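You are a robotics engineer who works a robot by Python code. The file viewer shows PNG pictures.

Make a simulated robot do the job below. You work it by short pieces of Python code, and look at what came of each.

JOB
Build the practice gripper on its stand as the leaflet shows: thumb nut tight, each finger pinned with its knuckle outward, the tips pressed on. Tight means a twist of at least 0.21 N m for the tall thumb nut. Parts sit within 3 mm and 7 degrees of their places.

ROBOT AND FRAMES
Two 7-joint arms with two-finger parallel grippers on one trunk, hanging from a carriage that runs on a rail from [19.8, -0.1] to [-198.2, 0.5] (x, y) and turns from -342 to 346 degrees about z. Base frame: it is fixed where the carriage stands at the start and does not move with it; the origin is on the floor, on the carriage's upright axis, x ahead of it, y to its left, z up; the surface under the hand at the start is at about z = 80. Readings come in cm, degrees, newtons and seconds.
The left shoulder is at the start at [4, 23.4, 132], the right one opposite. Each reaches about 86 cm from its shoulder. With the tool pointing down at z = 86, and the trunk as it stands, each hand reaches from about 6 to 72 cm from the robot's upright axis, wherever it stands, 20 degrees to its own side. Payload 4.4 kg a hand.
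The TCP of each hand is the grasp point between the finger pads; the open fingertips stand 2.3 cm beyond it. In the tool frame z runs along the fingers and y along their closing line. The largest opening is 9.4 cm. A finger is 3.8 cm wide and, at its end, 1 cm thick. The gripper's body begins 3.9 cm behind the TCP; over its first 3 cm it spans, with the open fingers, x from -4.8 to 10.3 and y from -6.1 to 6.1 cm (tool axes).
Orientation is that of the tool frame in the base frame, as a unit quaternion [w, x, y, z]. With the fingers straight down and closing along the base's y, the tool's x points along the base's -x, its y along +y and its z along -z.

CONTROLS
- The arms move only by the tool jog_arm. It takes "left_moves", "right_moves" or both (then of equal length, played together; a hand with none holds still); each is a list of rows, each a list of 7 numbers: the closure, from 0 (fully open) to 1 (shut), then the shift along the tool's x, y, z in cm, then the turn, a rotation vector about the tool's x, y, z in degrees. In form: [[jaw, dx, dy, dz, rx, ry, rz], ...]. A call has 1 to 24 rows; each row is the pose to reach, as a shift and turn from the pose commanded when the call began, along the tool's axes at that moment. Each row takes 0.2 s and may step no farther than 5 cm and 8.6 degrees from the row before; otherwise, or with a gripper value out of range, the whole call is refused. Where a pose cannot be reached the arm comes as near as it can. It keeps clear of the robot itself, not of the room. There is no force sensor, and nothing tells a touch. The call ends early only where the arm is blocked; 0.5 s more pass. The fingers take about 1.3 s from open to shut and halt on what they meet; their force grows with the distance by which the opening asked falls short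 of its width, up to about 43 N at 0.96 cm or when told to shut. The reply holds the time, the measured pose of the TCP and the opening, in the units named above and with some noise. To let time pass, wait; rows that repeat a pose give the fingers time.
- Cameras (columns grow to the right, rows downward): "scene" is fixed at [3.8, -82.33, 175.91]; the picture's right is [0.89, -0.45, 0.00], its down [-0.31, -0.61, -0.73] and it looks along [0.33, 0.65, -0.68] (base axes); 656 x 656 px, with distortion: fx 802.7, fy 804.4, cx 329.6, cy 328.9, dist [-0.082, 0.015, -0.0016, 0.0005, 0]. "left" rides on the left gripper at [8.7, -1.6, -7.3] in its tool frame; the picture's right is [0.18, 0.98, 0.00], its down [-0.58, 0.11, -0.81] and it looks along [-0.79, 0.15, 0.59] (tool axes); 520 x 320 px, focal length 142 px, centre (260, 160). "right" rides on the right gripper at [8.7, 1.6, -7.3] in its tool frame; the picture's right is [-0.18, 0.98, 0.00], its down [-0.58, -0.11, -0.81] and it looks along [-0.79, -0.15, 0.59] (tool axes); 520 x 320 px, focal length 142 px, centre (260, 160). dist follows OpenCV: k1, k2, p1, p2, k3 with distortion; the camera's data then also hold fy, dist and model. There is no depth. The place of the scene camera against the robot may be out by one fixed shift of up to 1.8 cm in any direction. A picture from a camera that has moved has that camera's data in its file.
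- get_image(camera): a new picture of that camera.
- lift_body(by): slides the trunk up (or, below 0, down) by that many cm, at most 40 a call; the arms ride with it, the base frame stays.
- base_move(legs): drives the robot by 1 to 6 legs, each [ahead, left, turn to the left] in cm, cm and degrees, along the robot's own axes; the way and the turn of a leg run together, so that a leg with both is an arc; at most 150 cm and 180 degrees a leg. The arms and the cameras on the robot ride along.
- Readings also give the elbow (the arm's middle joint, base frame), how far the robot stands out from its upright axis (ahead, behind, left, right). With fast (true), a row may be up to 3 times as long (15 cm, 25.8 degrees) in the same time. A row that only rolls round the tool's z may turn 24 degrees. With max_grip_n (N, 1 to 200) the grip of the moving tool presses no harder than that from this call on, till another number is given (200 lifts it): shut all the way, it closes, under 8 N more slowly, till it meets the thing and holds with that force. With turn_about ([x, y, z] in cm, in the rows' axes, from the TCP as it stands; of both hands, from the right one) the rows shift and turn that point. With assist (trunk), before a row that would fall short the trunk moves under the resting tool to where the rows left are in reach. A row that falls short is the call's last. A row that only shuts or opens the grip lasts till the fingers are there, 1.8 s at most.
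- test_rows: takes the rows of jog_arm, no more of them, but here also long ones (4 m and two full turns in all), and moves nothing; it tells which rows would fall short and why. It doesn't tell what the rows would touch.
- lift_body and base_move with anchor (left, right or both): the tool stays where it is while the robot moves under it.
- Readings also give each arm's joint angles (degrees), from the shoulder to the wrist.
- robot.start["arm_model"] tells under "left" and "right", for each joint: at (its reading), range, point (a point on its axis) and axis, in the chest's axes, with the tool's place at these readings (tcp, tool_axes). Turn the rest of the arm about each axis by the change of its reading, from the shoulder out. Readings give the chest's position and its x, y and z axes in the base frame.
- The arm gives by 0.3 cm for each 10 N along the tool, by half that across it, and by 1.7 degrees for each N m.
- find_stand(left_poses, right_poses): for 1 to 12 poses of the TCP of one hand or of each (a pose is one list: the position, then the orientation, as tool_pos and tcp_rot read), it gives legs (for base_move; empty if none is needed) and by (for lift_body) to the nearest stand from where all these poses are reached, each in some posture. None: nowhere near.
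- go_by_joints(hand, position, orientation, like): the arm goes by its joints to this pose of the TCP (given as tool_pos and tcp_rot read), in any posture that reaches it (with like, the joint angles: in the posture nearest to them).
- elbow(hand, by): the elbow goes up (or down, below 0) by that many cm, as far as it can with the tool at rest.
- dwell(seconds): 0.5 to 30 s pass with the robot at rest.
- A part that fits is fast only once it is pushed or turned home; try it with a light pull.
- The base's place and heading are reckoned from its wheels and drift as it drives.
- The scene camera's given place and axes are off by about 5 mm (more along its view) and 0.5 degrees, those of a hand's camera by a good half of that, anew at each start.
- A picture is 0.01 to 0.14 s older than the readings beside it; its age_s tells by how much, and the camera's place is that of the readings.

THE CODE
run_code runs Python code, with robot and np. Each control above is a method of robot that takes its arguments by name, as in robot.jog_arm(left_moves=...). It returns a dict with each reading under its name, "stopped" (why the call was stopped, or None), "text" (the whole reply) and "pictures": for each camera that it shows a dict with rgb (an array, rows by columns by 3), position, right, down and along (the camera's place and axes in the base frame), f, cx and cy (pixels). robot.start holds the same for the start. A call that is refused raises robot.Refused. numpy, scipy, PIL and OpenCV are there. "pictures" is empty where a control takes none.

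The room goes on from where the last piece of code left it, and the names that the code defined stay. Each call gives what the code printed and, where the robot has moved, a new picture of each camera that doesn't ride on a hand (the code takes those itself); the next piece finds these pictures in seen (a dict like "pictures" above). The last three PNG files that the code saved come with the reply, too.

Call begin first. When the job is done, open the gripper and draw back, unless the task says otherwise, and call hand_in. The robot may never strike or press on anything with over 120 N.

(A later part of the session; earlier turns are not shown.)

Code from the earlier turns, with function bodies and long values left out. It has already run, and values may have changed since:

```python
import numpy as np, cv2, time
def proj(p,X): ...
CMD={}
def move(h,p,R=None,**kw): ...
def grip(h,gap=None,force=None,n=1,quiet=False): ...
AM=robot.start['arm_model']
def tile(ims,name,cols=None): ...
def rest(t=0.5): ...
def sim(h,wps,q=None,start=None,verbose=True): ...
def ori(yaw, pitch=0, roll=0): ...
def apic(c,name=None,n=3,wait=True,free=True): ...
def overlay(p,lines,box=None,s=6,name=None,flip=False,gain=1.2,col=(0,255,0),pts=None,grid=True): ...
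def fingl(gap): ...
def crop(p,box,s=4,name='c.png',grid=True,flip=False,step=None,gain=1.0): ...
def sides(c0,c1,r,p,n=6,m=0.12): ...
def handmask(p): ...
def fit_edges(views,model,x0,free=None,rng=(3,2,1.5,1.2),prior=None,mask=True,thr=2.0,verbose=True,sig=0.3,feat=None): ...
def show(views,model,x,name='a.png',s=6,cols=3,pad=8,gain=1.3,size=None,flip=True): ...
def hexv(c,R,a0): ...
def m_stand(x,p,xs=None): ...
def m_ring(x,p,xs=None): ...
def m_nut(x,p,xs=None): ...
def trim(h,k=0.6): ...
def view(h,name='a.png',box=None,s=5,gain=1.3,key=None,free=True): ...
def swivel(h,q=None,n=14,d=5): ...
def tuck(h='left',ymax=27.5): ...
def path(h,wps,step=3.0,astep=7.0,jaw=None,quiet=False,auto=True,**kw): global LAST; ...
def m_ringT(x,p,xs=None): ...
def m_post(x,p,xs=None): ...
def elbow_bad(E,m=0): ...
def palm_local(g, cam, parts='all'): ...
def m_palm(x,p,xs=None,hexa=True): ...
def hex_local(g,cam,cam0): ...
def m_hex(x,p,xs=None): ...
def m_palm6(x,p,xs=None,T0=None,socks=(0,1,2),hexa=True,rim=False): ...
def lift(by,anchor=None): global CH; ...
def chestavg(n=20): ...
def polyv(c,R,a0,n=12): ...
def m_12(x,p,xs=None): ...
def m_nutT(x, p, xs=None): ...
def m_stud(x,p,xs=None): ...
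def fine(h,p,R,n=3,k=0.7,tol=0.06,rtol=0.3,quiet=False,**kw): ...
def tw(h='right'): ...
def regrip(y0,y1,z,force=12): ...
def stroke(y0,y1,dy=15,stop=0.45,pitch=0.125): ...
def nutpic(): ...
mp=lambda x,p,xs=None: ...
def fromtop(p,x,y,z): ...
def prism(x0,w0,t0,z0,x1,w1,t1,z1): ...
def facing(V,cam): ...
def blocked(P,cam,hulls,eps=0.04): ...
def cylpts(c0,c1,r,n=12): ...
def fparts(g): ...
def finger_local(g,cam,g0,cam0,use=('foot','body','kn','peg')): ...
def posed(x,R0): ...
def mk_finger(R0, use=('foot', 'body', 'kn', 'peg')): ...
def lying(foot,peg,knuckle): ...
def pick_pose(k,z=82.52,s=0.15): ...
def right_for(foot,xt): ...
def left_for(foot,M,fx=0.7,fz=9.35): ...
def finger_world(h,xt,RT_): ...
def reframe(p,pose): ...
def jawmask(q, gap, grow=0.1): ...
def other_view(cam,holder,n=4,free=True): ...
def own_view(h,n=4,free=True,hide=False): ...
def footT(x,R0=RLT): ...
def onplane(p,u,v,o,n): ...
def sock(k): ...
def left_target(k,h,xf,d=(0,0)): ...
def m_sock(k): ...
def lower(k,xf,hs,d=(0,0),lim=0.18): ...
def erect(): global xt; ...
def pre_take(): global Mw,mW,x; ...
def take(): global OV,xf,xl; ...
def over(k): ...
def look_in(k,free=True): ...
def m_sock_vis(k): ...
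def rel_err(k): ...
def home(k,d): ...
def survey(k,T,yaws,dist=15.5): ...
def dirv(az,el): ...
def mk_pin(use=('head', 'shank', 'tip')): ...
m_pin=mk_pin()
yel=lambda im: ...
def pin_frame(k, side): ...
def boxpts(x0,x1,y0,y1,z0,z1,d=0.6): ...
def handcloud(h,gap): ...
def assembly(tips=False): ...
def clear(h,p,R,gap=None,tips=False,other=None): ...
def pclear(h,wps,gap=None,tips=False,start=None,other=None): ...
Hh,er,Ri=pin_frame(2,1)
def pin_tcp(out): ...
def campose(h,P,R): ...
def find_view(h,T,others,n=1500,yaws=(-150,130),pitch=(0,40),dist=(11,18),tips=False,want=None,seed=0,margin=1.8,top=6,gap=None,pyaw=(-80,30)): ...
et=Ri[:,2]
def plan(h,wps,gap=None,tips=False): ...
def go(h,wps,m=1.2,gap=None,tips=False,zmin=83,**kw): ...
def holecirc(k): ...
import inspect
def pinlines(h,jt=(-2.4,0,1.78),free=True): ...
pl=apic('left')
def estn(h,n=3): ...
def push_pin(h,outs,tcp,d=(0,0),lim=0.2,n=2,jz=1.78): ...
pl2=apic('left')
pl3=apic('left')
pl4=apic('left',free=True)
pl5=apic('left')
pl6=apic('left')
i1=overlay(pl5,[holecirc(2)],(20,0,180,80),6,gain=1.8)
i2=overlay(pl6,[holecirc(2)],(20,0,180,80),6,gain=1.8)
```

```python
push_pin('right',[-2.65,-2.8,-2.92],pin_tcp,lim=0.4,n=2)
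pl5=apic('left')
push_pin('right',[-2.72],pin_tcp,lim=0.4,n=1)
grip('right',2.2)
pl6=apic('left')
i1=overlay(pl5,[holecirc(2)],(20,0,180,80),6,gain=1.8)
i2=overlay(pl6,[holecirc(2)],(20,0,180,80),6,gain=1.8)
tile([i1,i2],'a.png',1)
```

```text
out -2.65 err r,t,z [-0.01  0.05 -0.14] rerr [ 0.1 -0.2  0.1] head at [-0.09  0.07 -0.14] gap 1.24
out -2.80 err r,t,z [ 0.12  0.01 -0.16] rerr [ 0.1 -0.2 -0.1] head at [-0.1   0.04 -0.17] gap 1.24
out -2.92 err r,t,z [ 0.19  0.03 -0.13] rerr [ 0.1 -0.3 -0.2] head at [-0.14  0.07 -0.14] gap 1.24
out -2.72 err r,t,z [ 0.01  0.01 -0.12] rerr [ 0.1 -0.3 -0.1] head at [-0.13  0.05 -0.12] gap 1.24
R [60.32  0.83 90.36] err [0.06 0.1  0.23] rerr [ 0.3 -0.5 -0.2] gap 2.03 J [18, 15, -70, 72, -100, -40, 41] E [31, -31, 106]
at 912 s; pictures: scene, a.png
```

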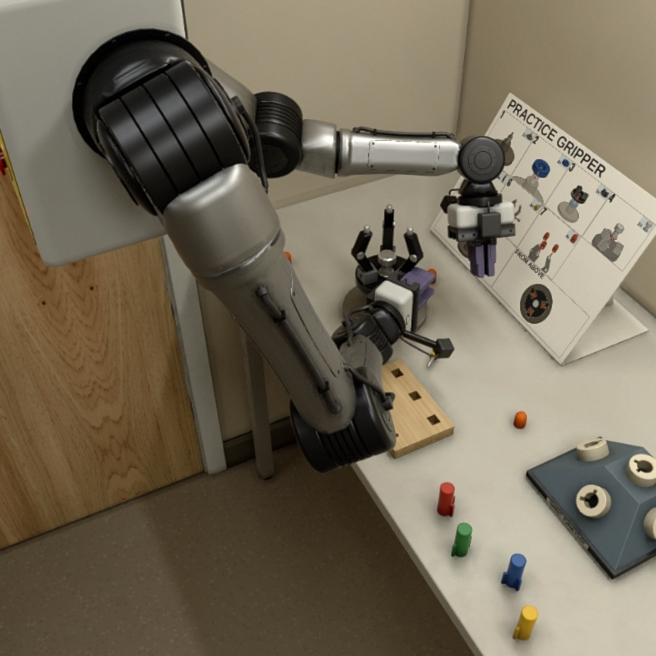

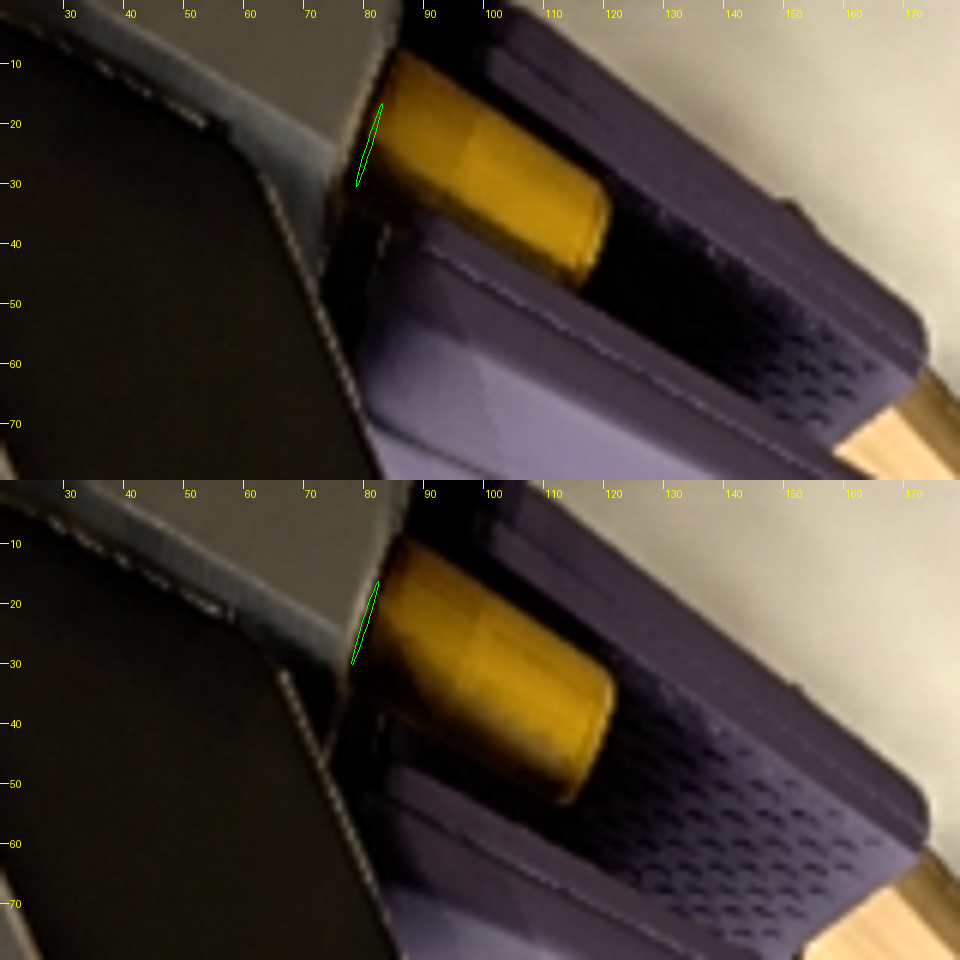

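```python
move('right',pin_tcp(-2.2)+[0,0,0.1],Ri,step=0.5)
move('right',pin_tcp(0.5)+[0,0,0.1],Ri,step=1.0)
pl6=apic('left')
i1=overlay(pl6,[holecirc(2)],(20,0,180,80),6,gain=1.8)
i2=crop(pl6,(50,0,130,60),10,None,gain=2.5)
tile([i1,i2],'a.png',1)
```

```text
R [60.46  0.32 90.2 ] err [-0.04  0.06 -0.03] rerr [ 0.1 -0.2  0. ] gap 2.16 J [18, 16, -70, 72, -100, -39, 41] E [30, -31, 107]
R [61.84 -1.99 90.19] err [ 0.09  0.14 -0.04] rerr [-0.1 -0.3  0. ] gap 2.16 J [19, 18, -71, 72, -101, -39, 44] E [31, -33, 107]
at 914 s; pictures: scene, a.png
```

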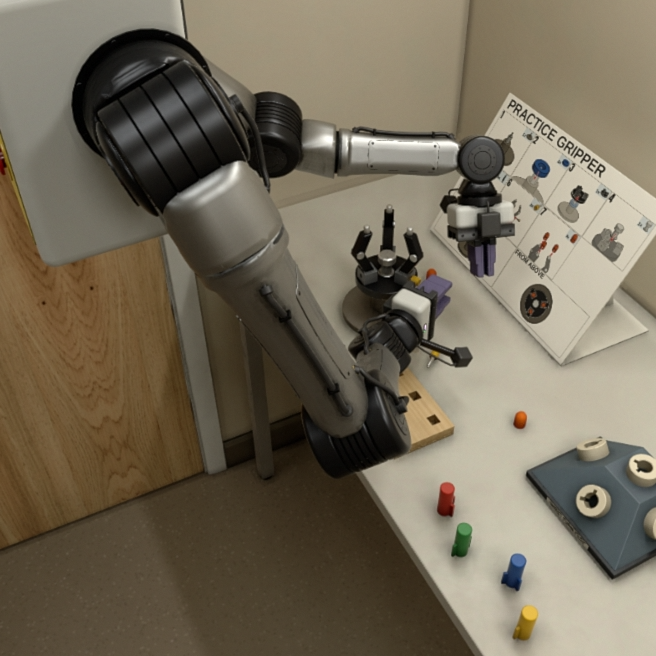

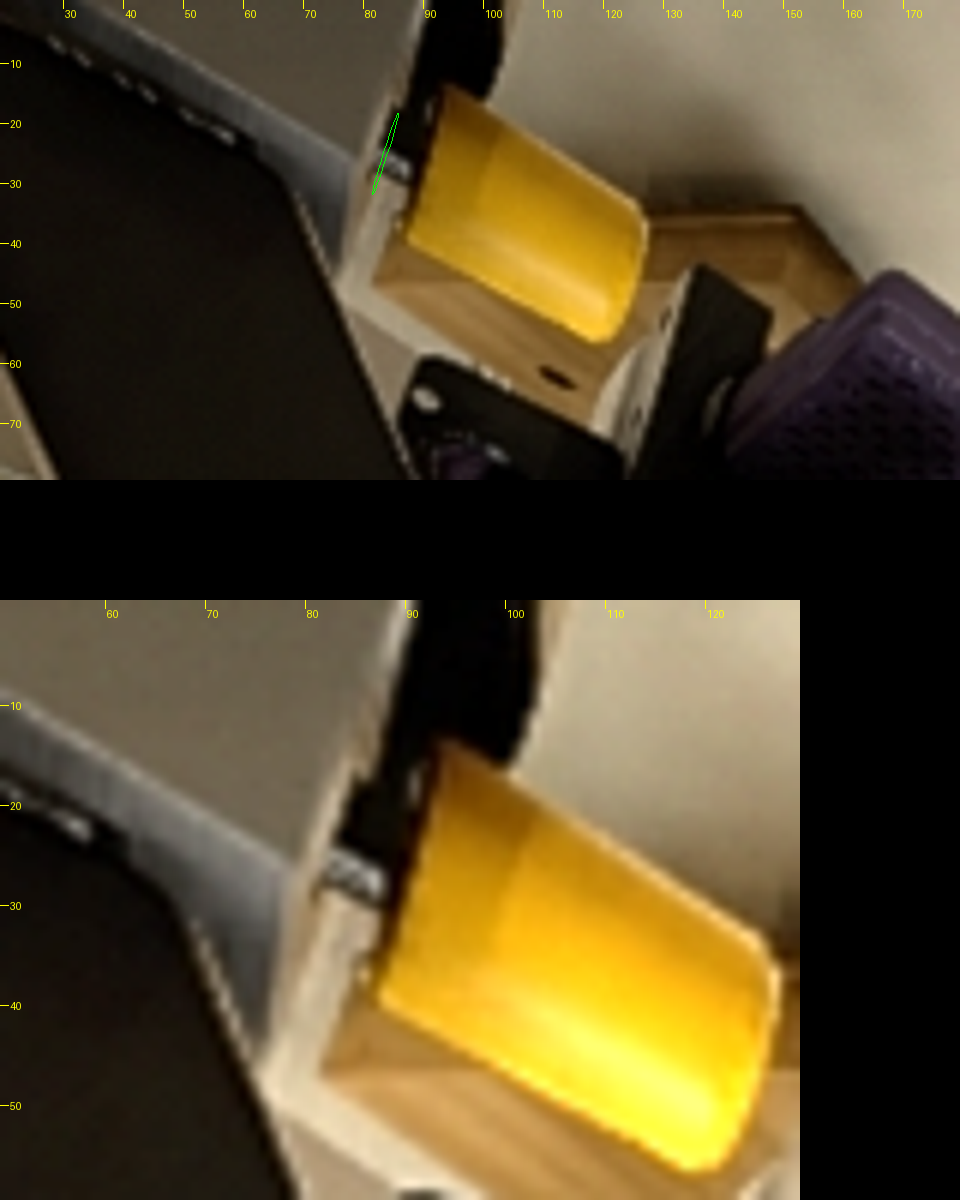

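```python
grip('right',None,force=20)
def press_tcp(g): return Hh+(1.35+1.9+g)*er-1.3*et
print(clear('right',press_tcp(0),Ri))
fine('right',press_tcp(1.0),Ri,step=1.0)
pl6=apic('left')
i1=overlay(pl6,[holecirc(2)],(20,0,220,110),5,gain=1.8)
i1.save('a.png')
```

```text
R [61.78 -1.99 90.13] err [ 0.02  0.14 -0.1 ] rerr [-0.1 -0.2  0. ] gap 0.0 J [19, 18, -71, 72, -100, -39, 44] E [31, -32, 107]
{'asm': 1.0, 'other': 4.9, 'leaf': 16.4, 'z': 84.0, 'ymax': 2.8}
R [61.56 -0.85 90.1 ] err [-0.02 -0.03 -0.03] rerr [-0.  -0.1 -0. ] gap 0.0 J [19, 17, -71, 71, -100, -39, 44] E [31, -31, 107]
at 918 s; pictures: scene, a.png
```

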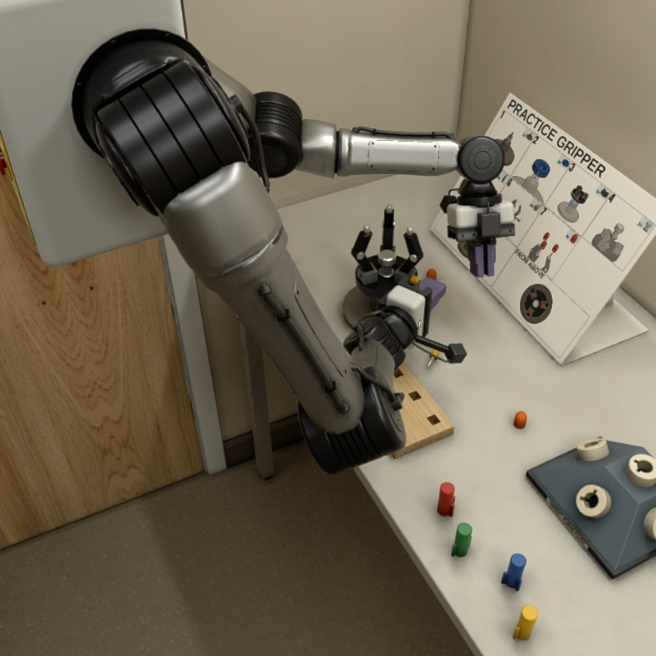

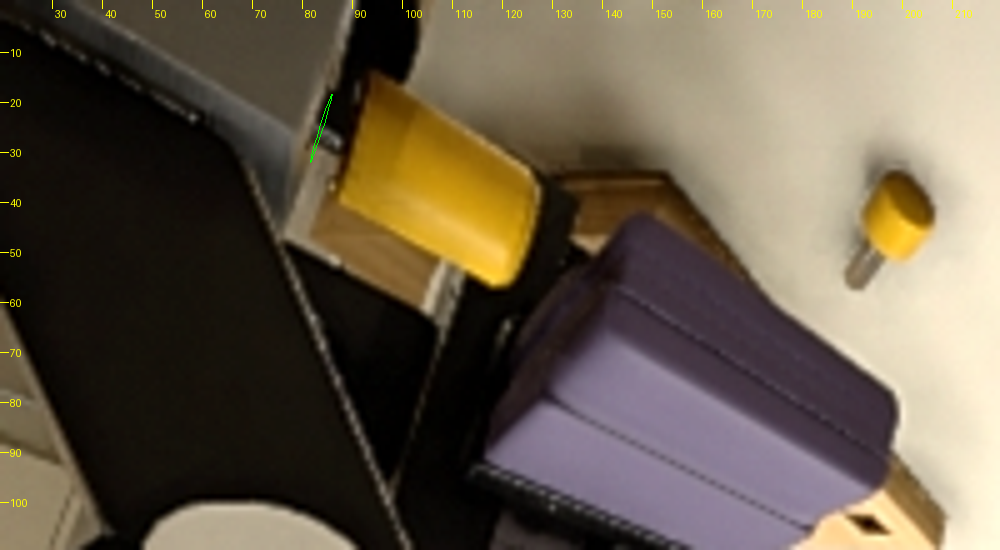

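```python
def press(h,gs,tcp,cam=None,box=(50,0,150,70),lim=0.3):
    ims=[]
    for g in gs:
        p=tcp(g); move(h,p,Ri,quiet=True,step=0.5)
        P,R=estn(h,3); e=(P-p)@np.array([er,et,[0,0,1]]).T
        print('g %.2f'%g,'err',e.round(2),'at %.2f'%(g+e[0]))
        if cam: ims.append(crop(apic(cam,wait=False),box,5,None,gain=2.0))
        if e[0]>lim: break
    return ims
ims=press('right',[0.4,0.2,0.0,-0.15,-0.3,-0.45],press_tcp,'left',lim=0.22)
tile(ims,'a.png',2)
```

```text
g 0.40 err [-0.04  0.03  0.01] at 0.36
g 0.20 err [ 0.09 -0.   -0.09] at 0.29
g 0.00 err [ 0.07 -0.02  0.03] at 0.07
g -0.15 err [ 0.16 -0.03  0.03] at 0.01
g -0.30 err [ 0.27 -0.06 -0.04] at -0.03
at 928 s; pictures: scene, a.png
```

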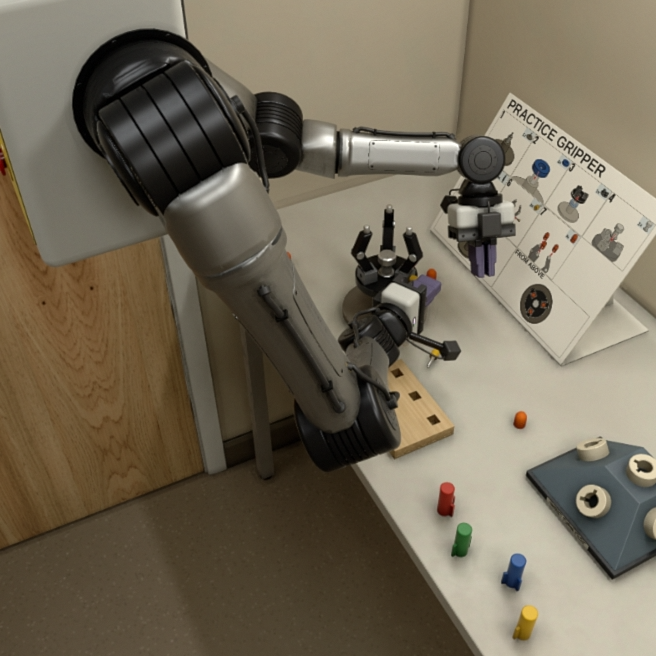

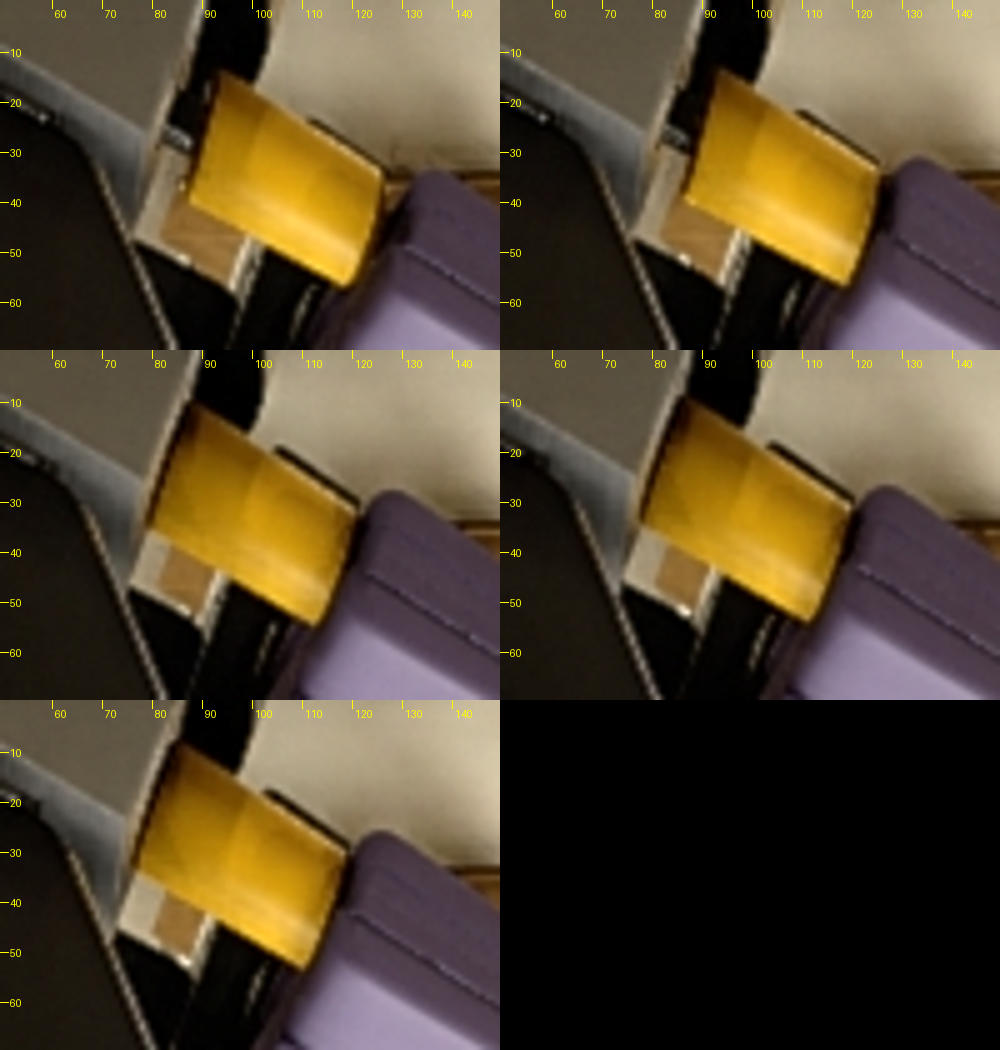

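```python
move('right',press_tcp(0.6),Ri,step=0.5,quiet=True)
move('right',press_tcp(3),Ri,step=1.5)
rest(2)
pl6=apic('left')
i1=overlay(pl6,[holecirc(2)],(50,0,150,70),9,gain=2.0)
i1.save('a.png')
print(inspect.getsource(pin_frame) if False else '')
for k,s in((1,-1),(0,-1)): print(k,[np.round(v,2).tolist() for v in pin_frame(k,s)])
```

```text
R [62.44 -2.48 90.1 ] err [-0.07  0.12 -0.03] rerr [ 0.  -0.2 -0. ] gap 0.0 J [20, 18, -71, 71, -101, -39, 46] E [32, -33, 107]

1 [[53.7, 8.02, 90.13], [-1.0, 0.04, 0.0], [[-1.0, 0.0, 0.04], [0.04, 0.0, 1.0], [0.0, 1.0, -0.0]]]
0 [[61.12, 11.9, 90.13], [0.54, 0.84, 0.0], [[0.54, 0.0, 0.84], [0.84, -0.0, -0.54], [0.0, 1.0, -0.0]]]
at 932 s; pictures: scene, a.png
```

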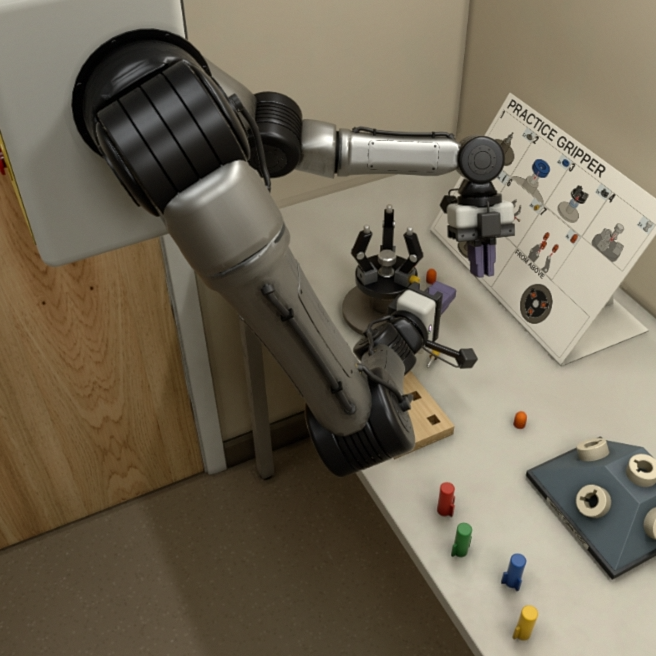

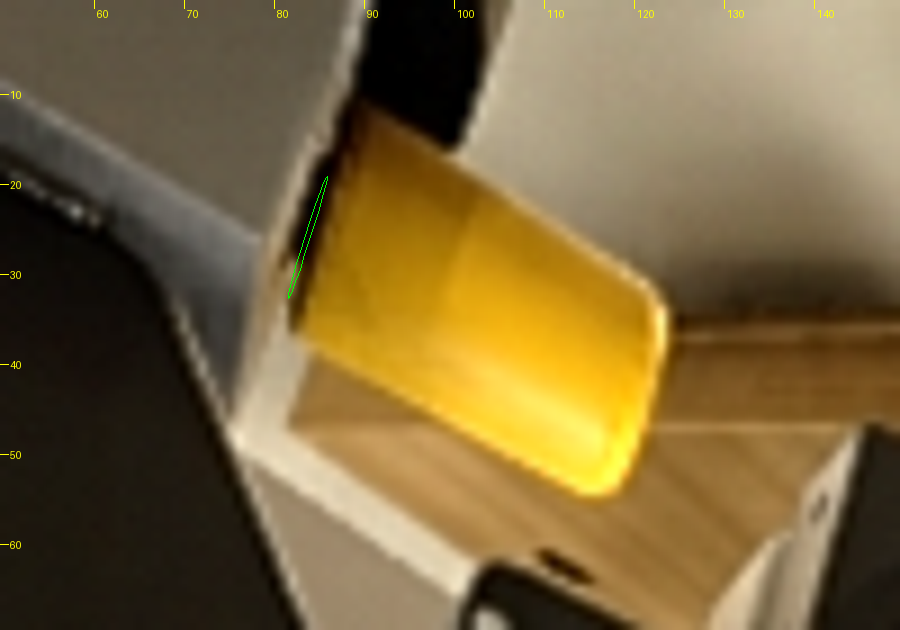

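```python
print(AM['right']['range'],AM['left']['range'])
P2J=np.array([59.86,-6.15,80.67]); P2A=-141.9
p0,R0=CMD['right']
w1=[(p0+2*er-3*et+[0,0,3],R0),(np.array([60,-10,96.]),ori(27.6,45,60)),(np.array([60,-12,93.]),ori(38.1))]
r=plan('right',w1)
s=sim('right',w1,verbose=False); q=s[-1][0]
for y in (38,0,-40,-80,-120,-142):
    s=sim('right',[(np.array([60,-12,88.]),ori(y))],q=q,start=(np.array([60,-12,88.]),ori(y+30 if y!=38 else 38))); q=s[-1][0]
q=sim('right',w1,verbose=False)[-1][0]
for y in (70,100,130,160,180):
    s=sim('right',[(np.array([60,-12,88.]),ori(y))],q=q,start=(np.array([60,-12,88.]),ori(y-30))); q=s[-1][0]
for y in (38.1,-141.9):
    print(y,clear('right',np.r_[(P2J+0.8*dirv(P2A,0))[:2],82.42],ori(y),gap=2.8))
```

```text
[[-66.0, 170.0], [-23.0, 147.0], [-147.0, 147.0], [2.0, 144.0], [-164.0, 164.0], [-115.0, 115.0], [-172.0, 172.0]] [[-66.0, 170.0], [-23.0, 147.0], [-147.0, 147.0], [2.0, 144.0], [-164.0, 164.0], [-115.0, 115.0], [-172.0, 172.0]]
sim right maxerr 0.01 elbow y -43.4 -34.9 zmin 107.3 end q [ 32.  24. -58.  91.  39. -90.  13.] elbow [ 38. -36. 112.]
path right {'asm': 4.0, 'other': 3.3, 'leaf': 16.3, 'z': 85.0, 'ymax': -0.9}
  forearm 12.0 6.6 j6 90 j7 42
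sim right maxerr 0.00 elbow y -34.7 -34.7 zmin 110.8 end q [ 30.  22. -59.  82.  37. -83.  11.] elbow [ 37. -35. 111.]
sim right maxerr 0.02 elbow y -34.1 -32.9 zmin 108.9 end q [ 25.  18. -50.  82.  31. -86.  43.] elbow [ 35. -33. 109.]
sim right maxerr 0.00 elbow y -31.9 -30.1 zmin 107.1 end q [ 20.  14. -40.  82.  23. -90.  76.] elbow [ 33. -30. 107.]
sim right maxerr 0.00 elbow y -28.8 -26.6 zmin 105.7 end q [ 16.   7. -29.  82.  14. -93. 108.] elbow [ 31. -27. 106.]
sim right maxerr 0.00 elbow y -24.9 -22.3 zmin 104.9 end q [ 12.  -0. -19.  82.   4. -94. 139.] elbow [ 29. -22. 105.]
sim right maxerr 0.00 elbow y -22.5 -19.7 zmin 104.9 end q [ 11.  -4. -13.  82.  -2. -94. 155.] elbow [ 28. -20. 105.]
sim right maxerr 0.02 elbow y -35.8 -35.0 zmin 111.2 end q [ 35.  24. -67.  82.  42. -79. -17.] elbow [ 39. -36. 112.]
sim right maxerr 0.01 elbow y -36.5 -36.0 zmin 112.8 end q [ 39.  25. -74.  82.  46. -76. -44.] elbow [ 41. -37. 114.]
sim right maxerr 0.01 elbow y -37.0 -36.6 zmin 114.3 end q [ 43.  26. -80.  82.  49. -73. -71.] elbow [ 42. -37. 116.]
sim right maxerr 0.01 elbow y -37.2 -37.0 zmin 115.9 end q [ 47.  26. -87.  82.  52. -70. -98.] elbow [ 44. -37. 117.]
sim right maxerr 0.01 elbow y -37.2 -37.2 zmin 116.8 end q [  49.   26.  -90.   82.   54.  -68. -117.] elbow [ 44. -37. 118.]
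38.1 {'asm': 1.6, 'other': 0.1, 'leaf': 12.5, 'z': 80.1, 'ymax': 1.1}
-141.9 {'asm': 1.6, 'other': 0.1, 'leaf': 10.5, 'z': 80.1, 'ymax': 1.1}
at 932 s; pictures: none, as the robot has not moved
```

```python
p0,R0=CMD['right']
w1=[(p0+2*er-3*et+[0,0,3],R0),(np.array([58,-12,96.]),ori(27.6,45,60)),(np.array([58,-19,93.]),ori(38.1))]
go('right',w1)
p0,R0=CMD['left']
wl=[(np.array([68,-2,105.]),ori(-90,35,0)),(np.array([55,10,105.]),ori(-60,35,0)),(np.array([44,14,104.]),ori(-40,30,0)),(np.array([44,12,92.]),ori(-26.6))]
r=plan('left',wl)
```

```text
sim right maxerr 0.01 elbow y -45.5 -34.9 zmin 107.3 end q [ 30.  35. -59.  97.  43. -86.  12.] elbow [ 36. -42. 114.]
path right {'asm': 4.0, 'other': 3.4, 'leaf': 16.3, 'z': 85.0, 'ymax': -0.9}
  forearm 12.0 13.0 j6 86 j7 42
R [ 57.98 -18.91  92.96] err [-0.02  0.09 -0.04] rerr [ 0.   0.3 -0.2] gap 0.0 J [31, 35, -60, 97, 44, -86, 13] E [36, -42, 114]
sim left maxerr 0.00 elbow y 20.1 29.4 zmin 103.5 end q [ -11.    1.  -21.  115.   -3. -104.   -6.] elbow [ 14.  23. 104.]
path left {'asm': 2.2, 'other': 9.2, 'leaf': 10.5, 'z': 89.7, 'ymax': 26.0}
  forearm 6.5 16.6 j6 104 j7 73
at 936 s; pictures: scene
```

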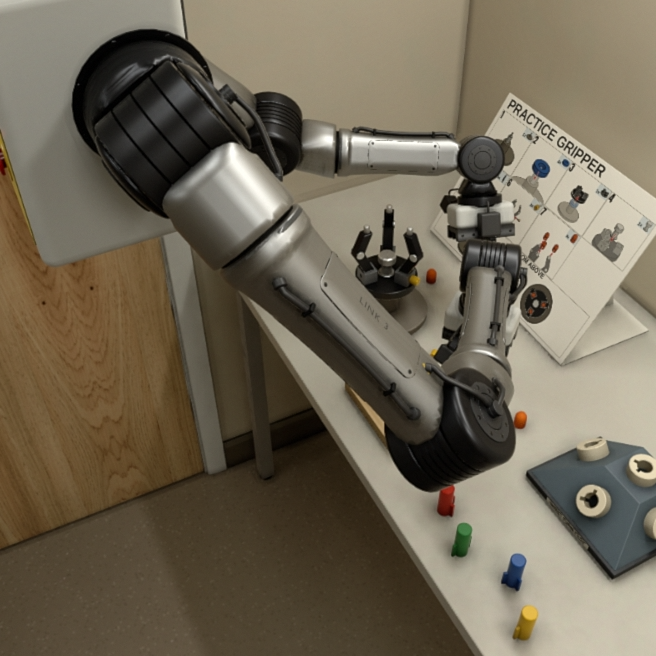

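```python
_asm0=assembly
def assembly(tips=False):
    L=[_asm0(tips)]
    for k in PINNED:
        H_,e_,_=pin_frame(k,1)
        for d in (0.3,0.8,1.35): L.append(cylpts(H_,H_+d*e_,0.65))
    return np.vstack(L)
PINNED=[2]
wl=[(np.array([68,-2,105.5]),ori(-90,35,0)),(np.array([55,10,105.5]),ori(-60,35,0)),(np.array([44,12,104.]),ori(-40,30,0)),(np.array([44,4,92.]),ori(-26.6))]
go('left',wl,m=1.5)
grip('left',3.0)
pl=apic('left')
P1J=np.array([47.5,-3.71,80.67]); P1A=153.4
print(proj(pl,np.array([P1J,P2J])))
crop(pl,(0,0,520,320),2,'a.png',flip=True,gain=1.2)
```

```text
sim left maxerr 0.00 elbow y 17.9 29.0 zmin 103.6 end q [  -9.   -6.  -28.  109.  -10. -103.   -2.] elbow [ 15.  18. 104.]
path left {'asm': 1.3, 'other': 9.2, 'leaf': 10.6, 'z': 89.7, 'ymax': 25.3}
  forearm 6.6 15.8 j6 103 j7 73
Traceback (most recent call last):
  File "code133", line 10, in <module>
    go('left',wl,m=1.5)
    ~~^^^^^^^^^^^^^^^^^
RuntimeError: plan refused
at 936 s; pictures: none, as the robot has not moved
```

```python
wl=[(np.array([69.5,-2,106.]),ori(-100,32,0)),(np.array([55,8,106.]),ori(-60,35,0)),(np.array([42,9,104.]),ori(-40,30,0)),(np.array([42,3,92.]),ori(-26.6))]
for i in range(1,5): pclear('left',wl[i-1:i],start=CMD['left'] if i==1 else wl[i-2])
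r=plan('left',wl)
```

```text
path left {'asm': 3.5, 'other': 9.6, 'leaf': 10.3, 'z': 93.8, 'ymax': 13.7}
path left {'asm': 3.2, 'other': 11.2, 'leaf': 17.8, 'z': 103.0, 'ymax': 23.3}
path left {'asm': 2.9, 'other': 16.9, 'leaf': 32.1, 'z': 101.1, 'ymax': 23.0}
path left {'asm': 3.3, 'other': 14.1, 'leaf': 32.6, 'z': 89.7, 'ymax': 19.2}
sim left maxerr 0.00 elbow y 17.3 27.6 zmin 103.4 end q [ -12.   -7.  -29.  110.  -12. -102.   -2.] elbow [ 13.  17. 104.]
path left {'asm': 2.9, 'other': 9.6, 'leaf': 10.3, 'z': 89.7, 'ymax': 23.3}
  forearm 7.0 16.1 j6 102 j7 75
at 936 s; pictures: none, as the robot has not moved
```

```python
go('left',wl,m=1.5)
grip('left',3.0)
pl=apic('left')
P1J=np.array([47.5,-3.71,80.67]); P1A=153.4
print(proj(pl,np.array([P1J,P2J])))
crop(pl,(0,0,520,320),2,'a.png',flip=True,gain=1.2)
```

```text
sim left maxerr 0.00 elbow y 17.3 27.6 zmin 103.4 end q [ -12.   -7.  -29.  110.  -12. -102.   -2.] elbow [ 13.  17. 104.]
path left {'asm': 2.9, 'other': 9.6, 'leaf': 10.3, 'z': 89.7, 'ymax': 23.3}
  forearm 7.0 16.1 j6 102 j7 75
L [42.01  3.04 91.89] err [ 0.01  0.04 -0.11] rerr [ 0.2 -0.2 -0.1] gap 0.63 J [-12, -7, -29, 110, -13, -102, -2] E [13, 17, 104]
L [41.99  2.95 91.88] err [-0.01 -0.05 -0.12] rerr [ 0.2 -0.2 -0.2] gap 3.02 J [-12, -7, -29, 110, -13, -102, -2] E [13, 17, 104]
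[[229.97 126.96]
 [243.27 167.11]]
at 943 s; pictures: scene, a.png
```

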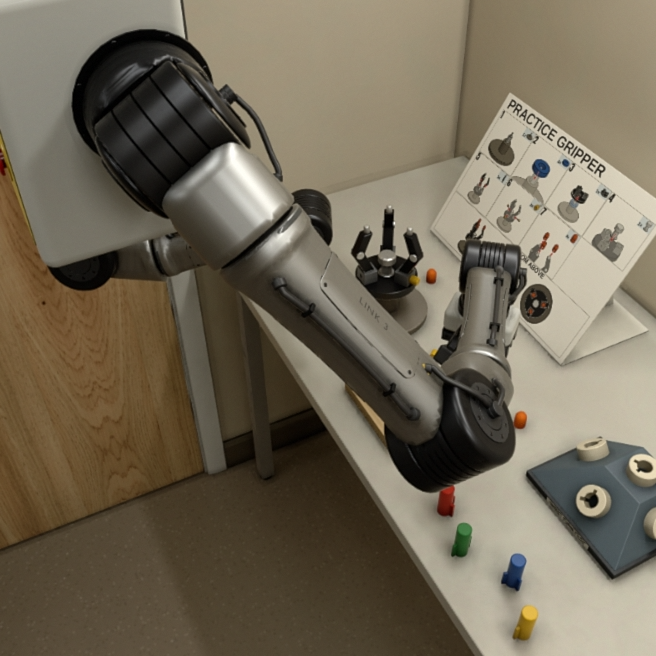

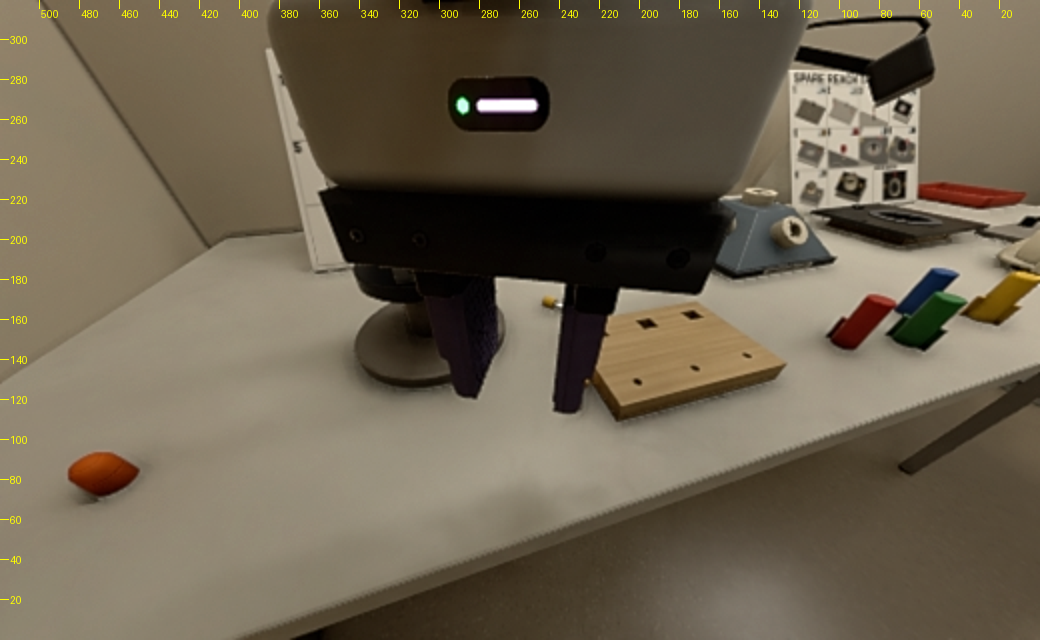

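```python
g1=np.r_[(P1J+2.75*dirv(P1A,0))[:2],82.42]; R1=ori(P1A-180)
go('left',[(g1+[0,0,3.5],R1)],zmin=82.5)
pa=apic('left'); print(proj(pa,P1J))
x=fit_edges([pa],m_pin,[*P1J,P1A,0],free=[0,1,3],rng=(2,1.5,1.2))
ims=show([pa],m_pin,x,None,s=8,pad=25,gain=1.6)
tile(ims,'a.png')
```

```text
sim left maxerr 0.00 elbow y 13.9 16.1 zmin 104.2 end q [ -6. -12. -30.  90. -14. -91.   2.] elbow [ 17.  14. 105.]
path left {'asm': 3.2, 'other': 8.0, 'leaf': 26.5, 'z': 83.6, 'ymax': 9.5}
  forearm 7.5 9.4 j6 99 j7 2
L [45.01 -2.42 85.8 ] err [-0.03  0.06 -0.12] rerr [ 0.3 -0.3 -0.1] gap 3.02 J [-4, -10, -33, 90, -11, -91, 6] E [18, 16, 104]
[[254.04 133.18]]
fit [ 47.63  -3.85  80.67 151.38   0.  ] sd [0.02 0.01 0.58] medpx 0.39 n 53
at 945 s; pictures: scene, a.png
```

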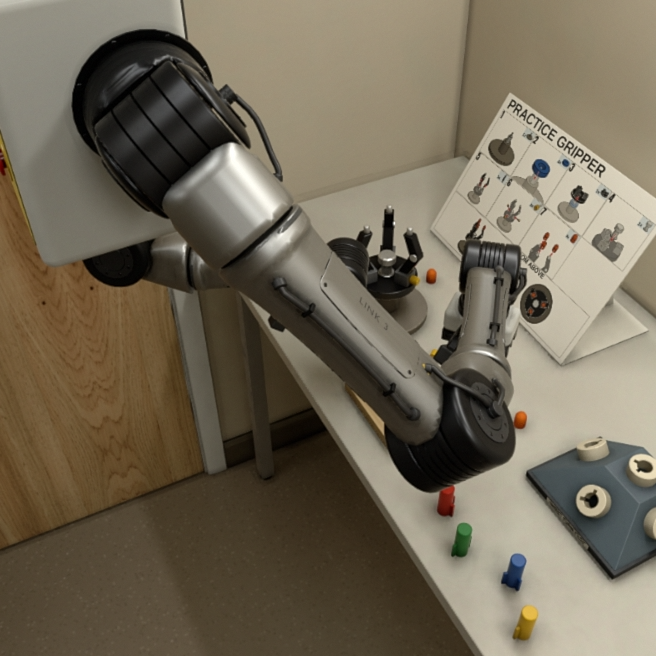

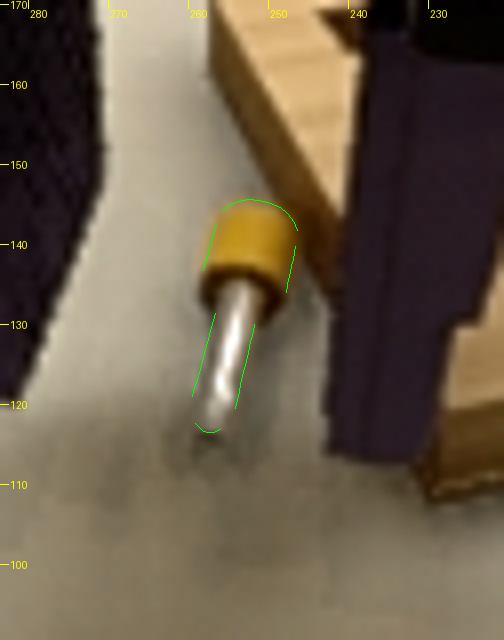

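```python
P1J=np.array([47.57,-3.8,80.67]); P1A=152.5
g1=np.r_[(P1J+(1.0+1.9)*dirv(P1A,0))[:2],82.42]; R1=ori(P1A-180)
def foot(p,R,gap,z=80):
    L=[]
    for s in(-1,1):
        c=np.array([(-1.9,s*gap/2,0),(1.9,s*gap/2,0),(1.9,s*(gap/2+1.05),0),(-1.9,s*(gap/2+1.05),0),(-1.9,s*gap/2,0)])@R.T+p; c[:,2]=z; L.append(c)
    return L
F=foot(g1,R1,1.4); print(np.vstack(F)[:,1].min())
overlay(pa,F+[np.array([[43.7,-5.1,80],[54.2,-5.1,80]]),np.array([[43.7,-5.1,82],[54.2,-5.1,82]])],(210,70,290,175),8,'a.png',flip=True,gain=1.8)
```

```text
-4.890520344826854
at 945 s; pictures: a.png
```

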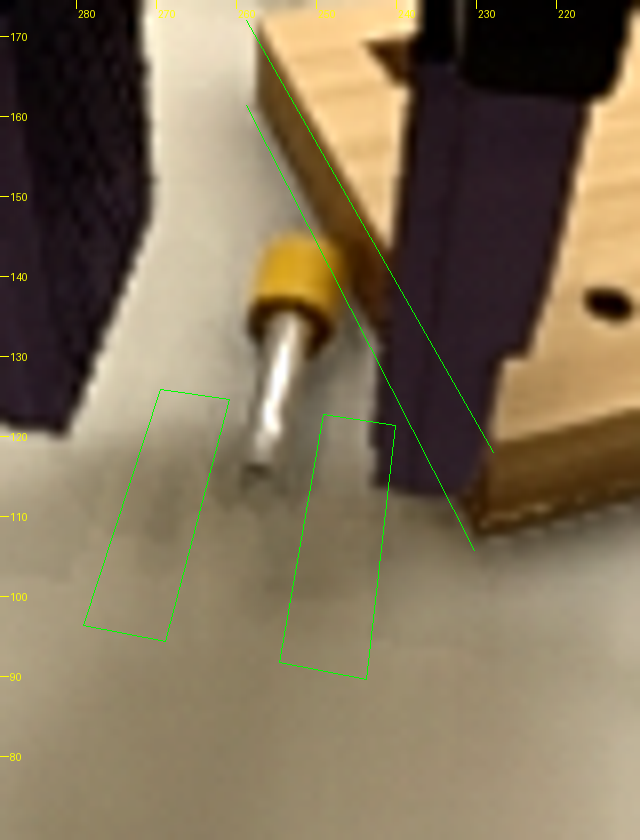

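```python
g1=g1+0.08*dirv(P1A-90,0)
print(g1, np.vstack(foot(g1,R1,1.25))[:,1].min())
grip('left',1.25)
fine('left',g1+[0,0,2.3],R1)
move('left',g1+[0,0,1.0],R1,step=0.7)
move('left',g1+[0,0,0.1],R1,step=0.5)
pb=apic('left')
overlay(pb,[np.array([P1J,P1J+2.58*dirv(P1A,0)])],(210,70,290,175),8,'a.png',flip=True,gain=1.8)
```

```text
[45.03 -2.39 82.42] -4.75303366568423
L [44.95 -2.35 85.78] err [-0.09  0.13 -0.14] rerr [ 0.2 -0.3 -0.2] gap 1.25 J [-4, -9, -33, 90, -11, -91, 6] E [18, 16, 104]
L [45.1  -2.32 84.69] err [ 0.06  0.07 -0.03] rerr [-0.   0.4 -0. ] gap 1.25 J [-4, -9, -33, 88, -10, -90, 5] E [18, 16, 104]
L [45.06 -2.25 83.37] err [ 0.03  0.14 -0.05] rerr [-0.   0.4  0.1] gap 1.25 J [-4, -9, -33, 85, -10, -88, 6] E [18, 16, 104]
L [45.13 -2.32 82.46] err [ 0.09  0.07 -0.06] rerr [-0.1  0.4  0. ] gap 1.25 J [-3, -9, -33, 83, -9, -86, 6] E [18, 16, 104]
at 950 s; pictures: scene, a.png
```

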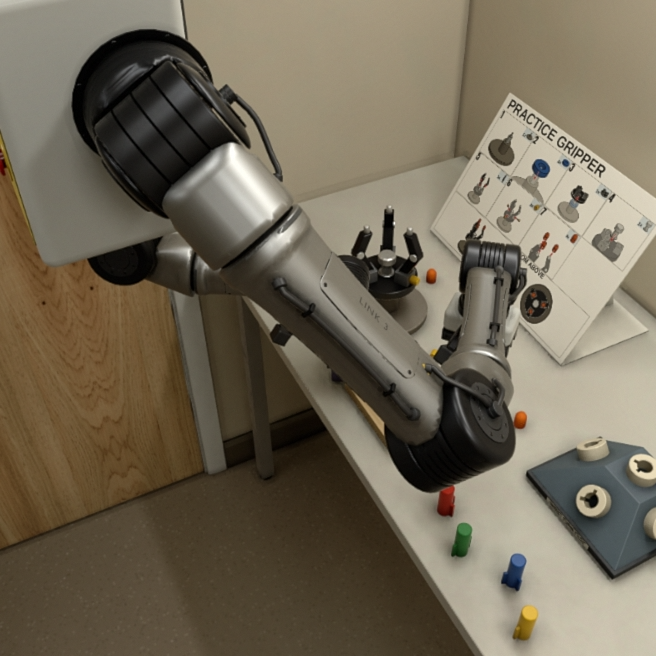

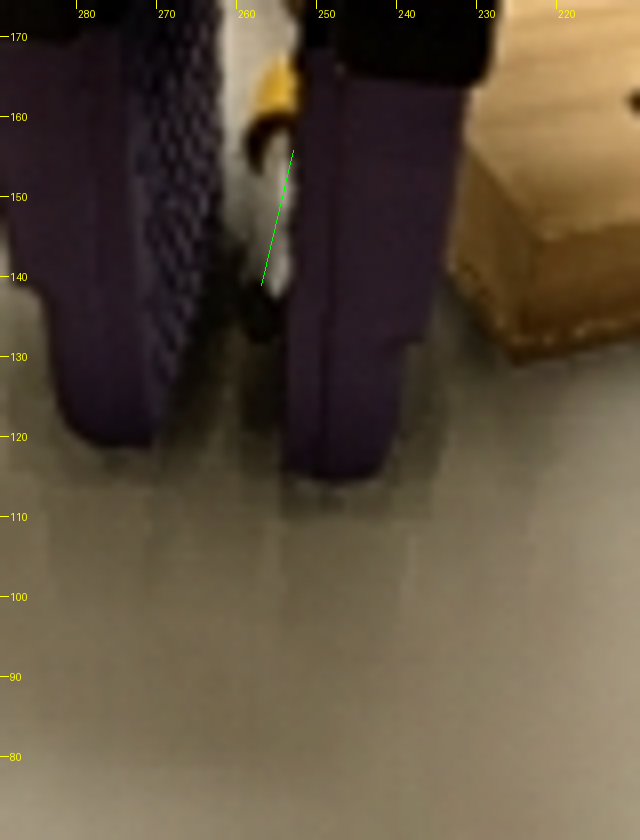

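```python
grip('left',None,force=15)
move('left',g1+[0,0.3,3.5],R1,step=1.0)
pb=own_view('left')
crop(pb,(210,90,300,185),7,'a.png',flip=True,gain=1.8)
Hh,er,Ri=pin_frame(0,-1); et=Ri[:,2]
def pin_tcp(out): return Hh+(2.4+2.58+out)*er-1.75*Ri[:,2]
for (J,az) in (((47,19),-90),((47,19),-60),((45,19),-30)):
    J=np.array([*J,80.67]); gp=np.r_[(J-2.4*dirv(az,0))[:2],82.42]
    lay=np.r_[(J+2.85*dirv(az,0))[:2],82.42]
    print(J,az,clear('left',gp,ori(az),gap=2.8),clear('left',lay,ori(az+180),gap=2.8))
    s=sim('left',[(np.array([43,5,90.]),R1),(lay+[0,0,5],ori(az+180)),(lay,ori(az+180))])
    s=sim('left',[(np.array([43,5,90.]),R1),(gp+[0,0,5],ori(az)),(gp,ori(az))])
    s=sim('left',[(gp+[0,0,12],ori(az)),(np.array([55,27,97.]),ori(-32.4,45,-90)),(pin_tcp(4)+[0,0,3],Ri),(pin_tcp(3),Ri),(pin_tcp(-2.6),Ri)],q=s[-1][0],start=(gp,ori(az)))
    print(max(abs(o[0][5]) for o in s))
```

```text
L [45.05 -2.32 82.47] err [ 0.02  0.07 -0.05] rerr [-0.1  0.4  0. ] gap 0.47 J [-3, -9, -33, 83, -9, -86, 6] E [18, 16, 104]
L [44.94 -1.94 85.89] err [-0.09  0.15 -0.03] rerr [-0.1  0.4  0. ] gap 0.47 J [-4, -9, -33, 91, -10, -92, 5] E [18, 16, 104]
[47.   19.   80.67] -90 {'asm': 5.1, 'other': 28.6, 'leaf': 23.2, 'z': 80.1, 'ymax': 32.2} {'asm': 1.3, 'other': 18.6, 'leaf': 23.2, 'z': 80.1, 'ymax': 21.8}
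sim left maxerr 0.01 elbow y 9.2 20.7 zmin 103.5 end q [ -9. -21.  11.  96. -19. -83.  78.] elbow [ 16.  10. 106.]
sim left maxerr 0.00 elbow y 17.5 39.7 zmin 103.3 end q [ -1.  26. -35.  97.  21. -81. -56.] elbow [ 20.  38. 106.]
sim left maxerr 0.00 elbow y 38.8 50.4 zmin 106.7 end q [  6.  28. -46.  78.  34.  26. -97.] elbow [ 24.  39. 107.]
100.14920813681101
[47.   19.   80.67] -60 {'asm': 7.4, 'other': 29.0, 'leaf': 23.5, 'z': 80.1, 'ymax': 30.7} {'asm': 0.1, 'other': 19.2, 'leaf': 21.1, 'z': 80.1, 'ymax': 23.7}
sim left maxerr 0.01 elbow y 9.0 20.7 zmin 103.5 end q [ -7. -21.  12.  94. -19. -83. 107.] elbow [ 17.  11. 106.]
sim left maxerr 0.00 elbow y 17.5 35.8 zmin 103.4 end q [ -6.  20. -25.  98.  15. -84. -33.] elbow [ 17.  35. 105.]
sim left maxerr 0.00 elbow y 35.5 51.1 zmin 105.2 end q [  5.  26. -44.  78.  29.  25. -94.] elbow [ 23.  38. 107.]
104.04231907465429
[45.   19.   80.67] -30 {'asm': 8.8, 'other': 27.9, 'leaf': 26.2, 'z': 80.1, 'ymax': 27.9} {'asm': 0.2, 'other': 23.4, 'leaf': 19.8, 'z': 80.1, 'ymax': 25.3}
sim left maxerr 0.01 elbow y 8.9 20.7 zmin 103.5 end q [ -8. -21.  13.  95. -19. -83. 136.] elbow [ 16.  11. 106.]
sim left maxerr 0.00 elbow y 17.5 31.0 zmin 103.5 end q [-13.  12. -17. 102.   7. -85. -11.] elbow [ 12.  30. 104.]
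sim left maxerr 0.00 elbow y 30.8 52.2 zmin 104.4 end q [  3.  25. -40.  78.  21.  24. -88.] elbow [ 22.  37. 106.]
106.3214034696077
at 953 s; pictures: scene, a.png
```

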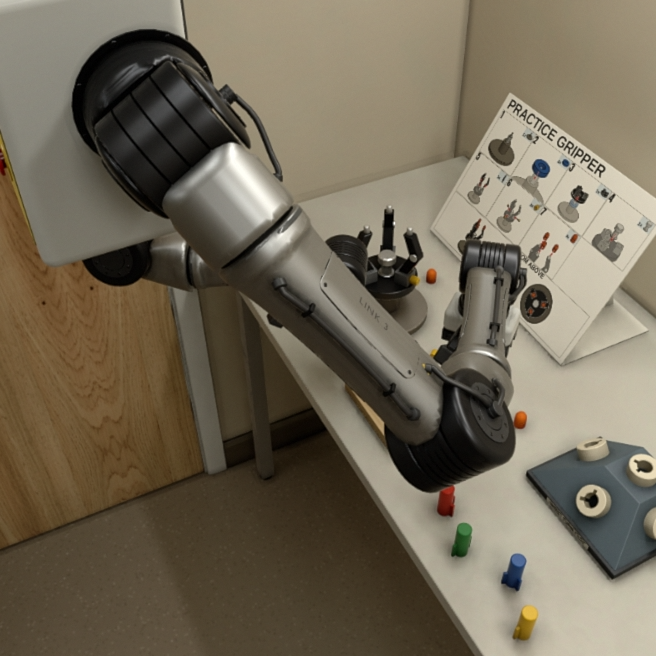

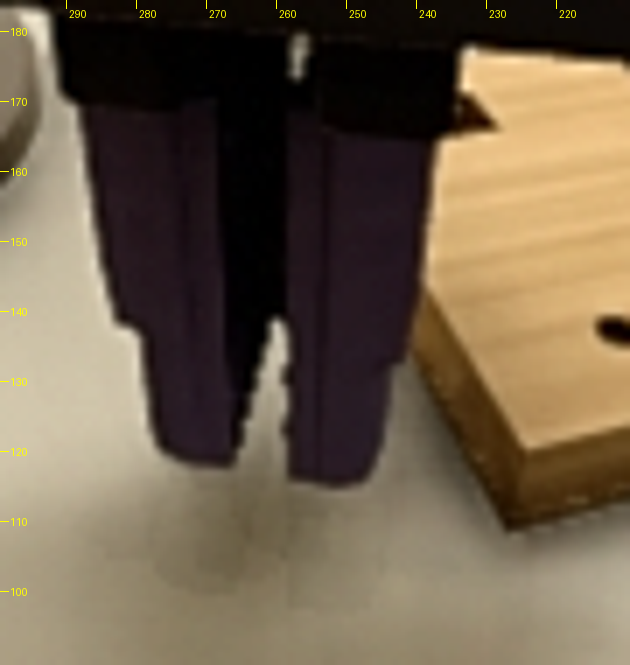

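```python
LJ=np.array([46.5,2.0,80.67]); LA=135
lay=np.r_[(LJ+2.9*dirv(LA,0))[:2],82.45]; RL=ori(LA-180)
gp=np.r_[(LJ-2.4*dirv(LA,0))[:2],82.42]
print(clear('left',lay,RL,gap=2.8),clear('left',gp,ori(LA),gap=2.8))
go('left',[(lay+[0,0,2.0],RL)],zmin=81.5)
fine('left',lay+[0,0,1.0],RL)
move('left',lay+[0,0,0.3],RL,step=0.5)
move('left',lay+[0,0,0.0],RL,step=0.5)
```

```text
{'asm': 1.8, 'other': 14.8, 'leaf': 24.6, 'z': 80.2, 'ymax': 12.1} {'asm': 1.4, 'other': 6.2, 'leaf': 19.9, 'z': 80.1, 'ymax': 8.0}
sim left maxerr 0.00 elbow y 18.1 22.5 zmin 103.3 end q [ -5.   1. -34.  95.  -2. -91. -11.] elbow [ 18.  22. 103.]
path left {'asm': 1.7, 'other': 10.0, 'leaf': 25.7, 'z': 82.2, 'ymax': 12.1}
  forearm 4.2 11.4 j6 92 j7 11
L [44.45  4.18 84.59] err [-0.    0.13  0.14] rerr [-0.   0.2 -0.2] gap 0.47 J [-5, 1, -34, 95, -1, -91, -11] E [17, 22, 103]
L [44.48  3.98 83.54] err [ 0.03 -0.07  0.09] rerr [-0.2 -0.2 -0.1] gap 0.47 J [-4, 1, -34, 93, -2, -89, -11] E [18, 23, 103]
L [44.43  4.03 82.79] err [-0.02 -0.02  0.04] rerr [-0.1 -0.2 -0.1] gap 0.47 J [-4, 1, -34, 92, -2, -87, -11] E [18, 23, 103]
L [44.41  3.96 82.43] err [-0.04 -0.09 -0.02] rerr [-0.2 -0.1 -0.1] gap 0.47 J [-4, 1, -34, 91, -2, -87, -11] E [18, 23, 103]
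at 957 s; pictures: scene
```

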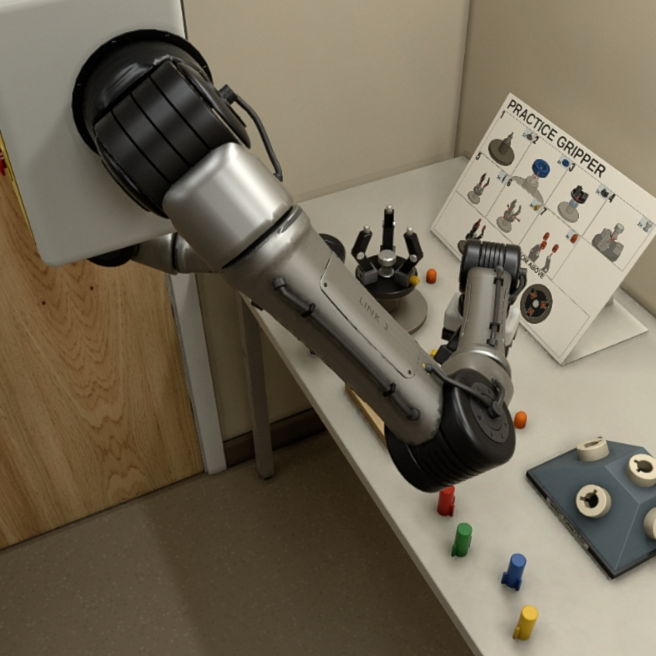

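```python
grip('left',0.85); grip('left',1.5); rest(1.5)
move('left',lay+[0,0,3.5],RL,step=0.8)
grip('left',3.0)
pa=apic('left')
x=fit_edges([pa],m_pin,[*LJ,LA,0],free=[0,1,3],rng=(3,2,1.5,1.2))
ims=show([pa],m_pin,x,None,s=8,pad=25,gain=1.6)
tile(ims,'a.png')
```

```text
L [44.4   3.98 82.38] err [-0.05 -0.07 -0.07] rerr [0.  0.4 0.5] gap 0.76 J [-4, 1, -34, 91, -2, -87, -10] E [18, 22, 103]
L [44.42  3.96 82.39] err [-0.03 -0.09 -0.06] rerr [ 0.   0.3 -0.2] gap 1.47 J [-4, 1, -34, 91, -2, -87, -11] E [18, 22, 103]
L [44.3   4.07 85.91] err [-0.15  0.02 -0.04] rerr [ 0.1  0.2 -0.1] gap 1.47 J [-5, 1, -34, 98, -2, -93, -11] E [17, 22, 103]
L [44.4   4.04 85.93] err [-0.05 -0.01 -0.02] rerr [0.  0.3 0.4] gap 2.98 J [-5, 1, -34, 98, -2, -93, -10] E [18, 22, 103]
fit [ 46.51   2.08  80.67 135.1    0.  ] sd [0.02 0.02 0.52] medpx 0.33 n 53
at 963 s; pictures: scene, a.png
```

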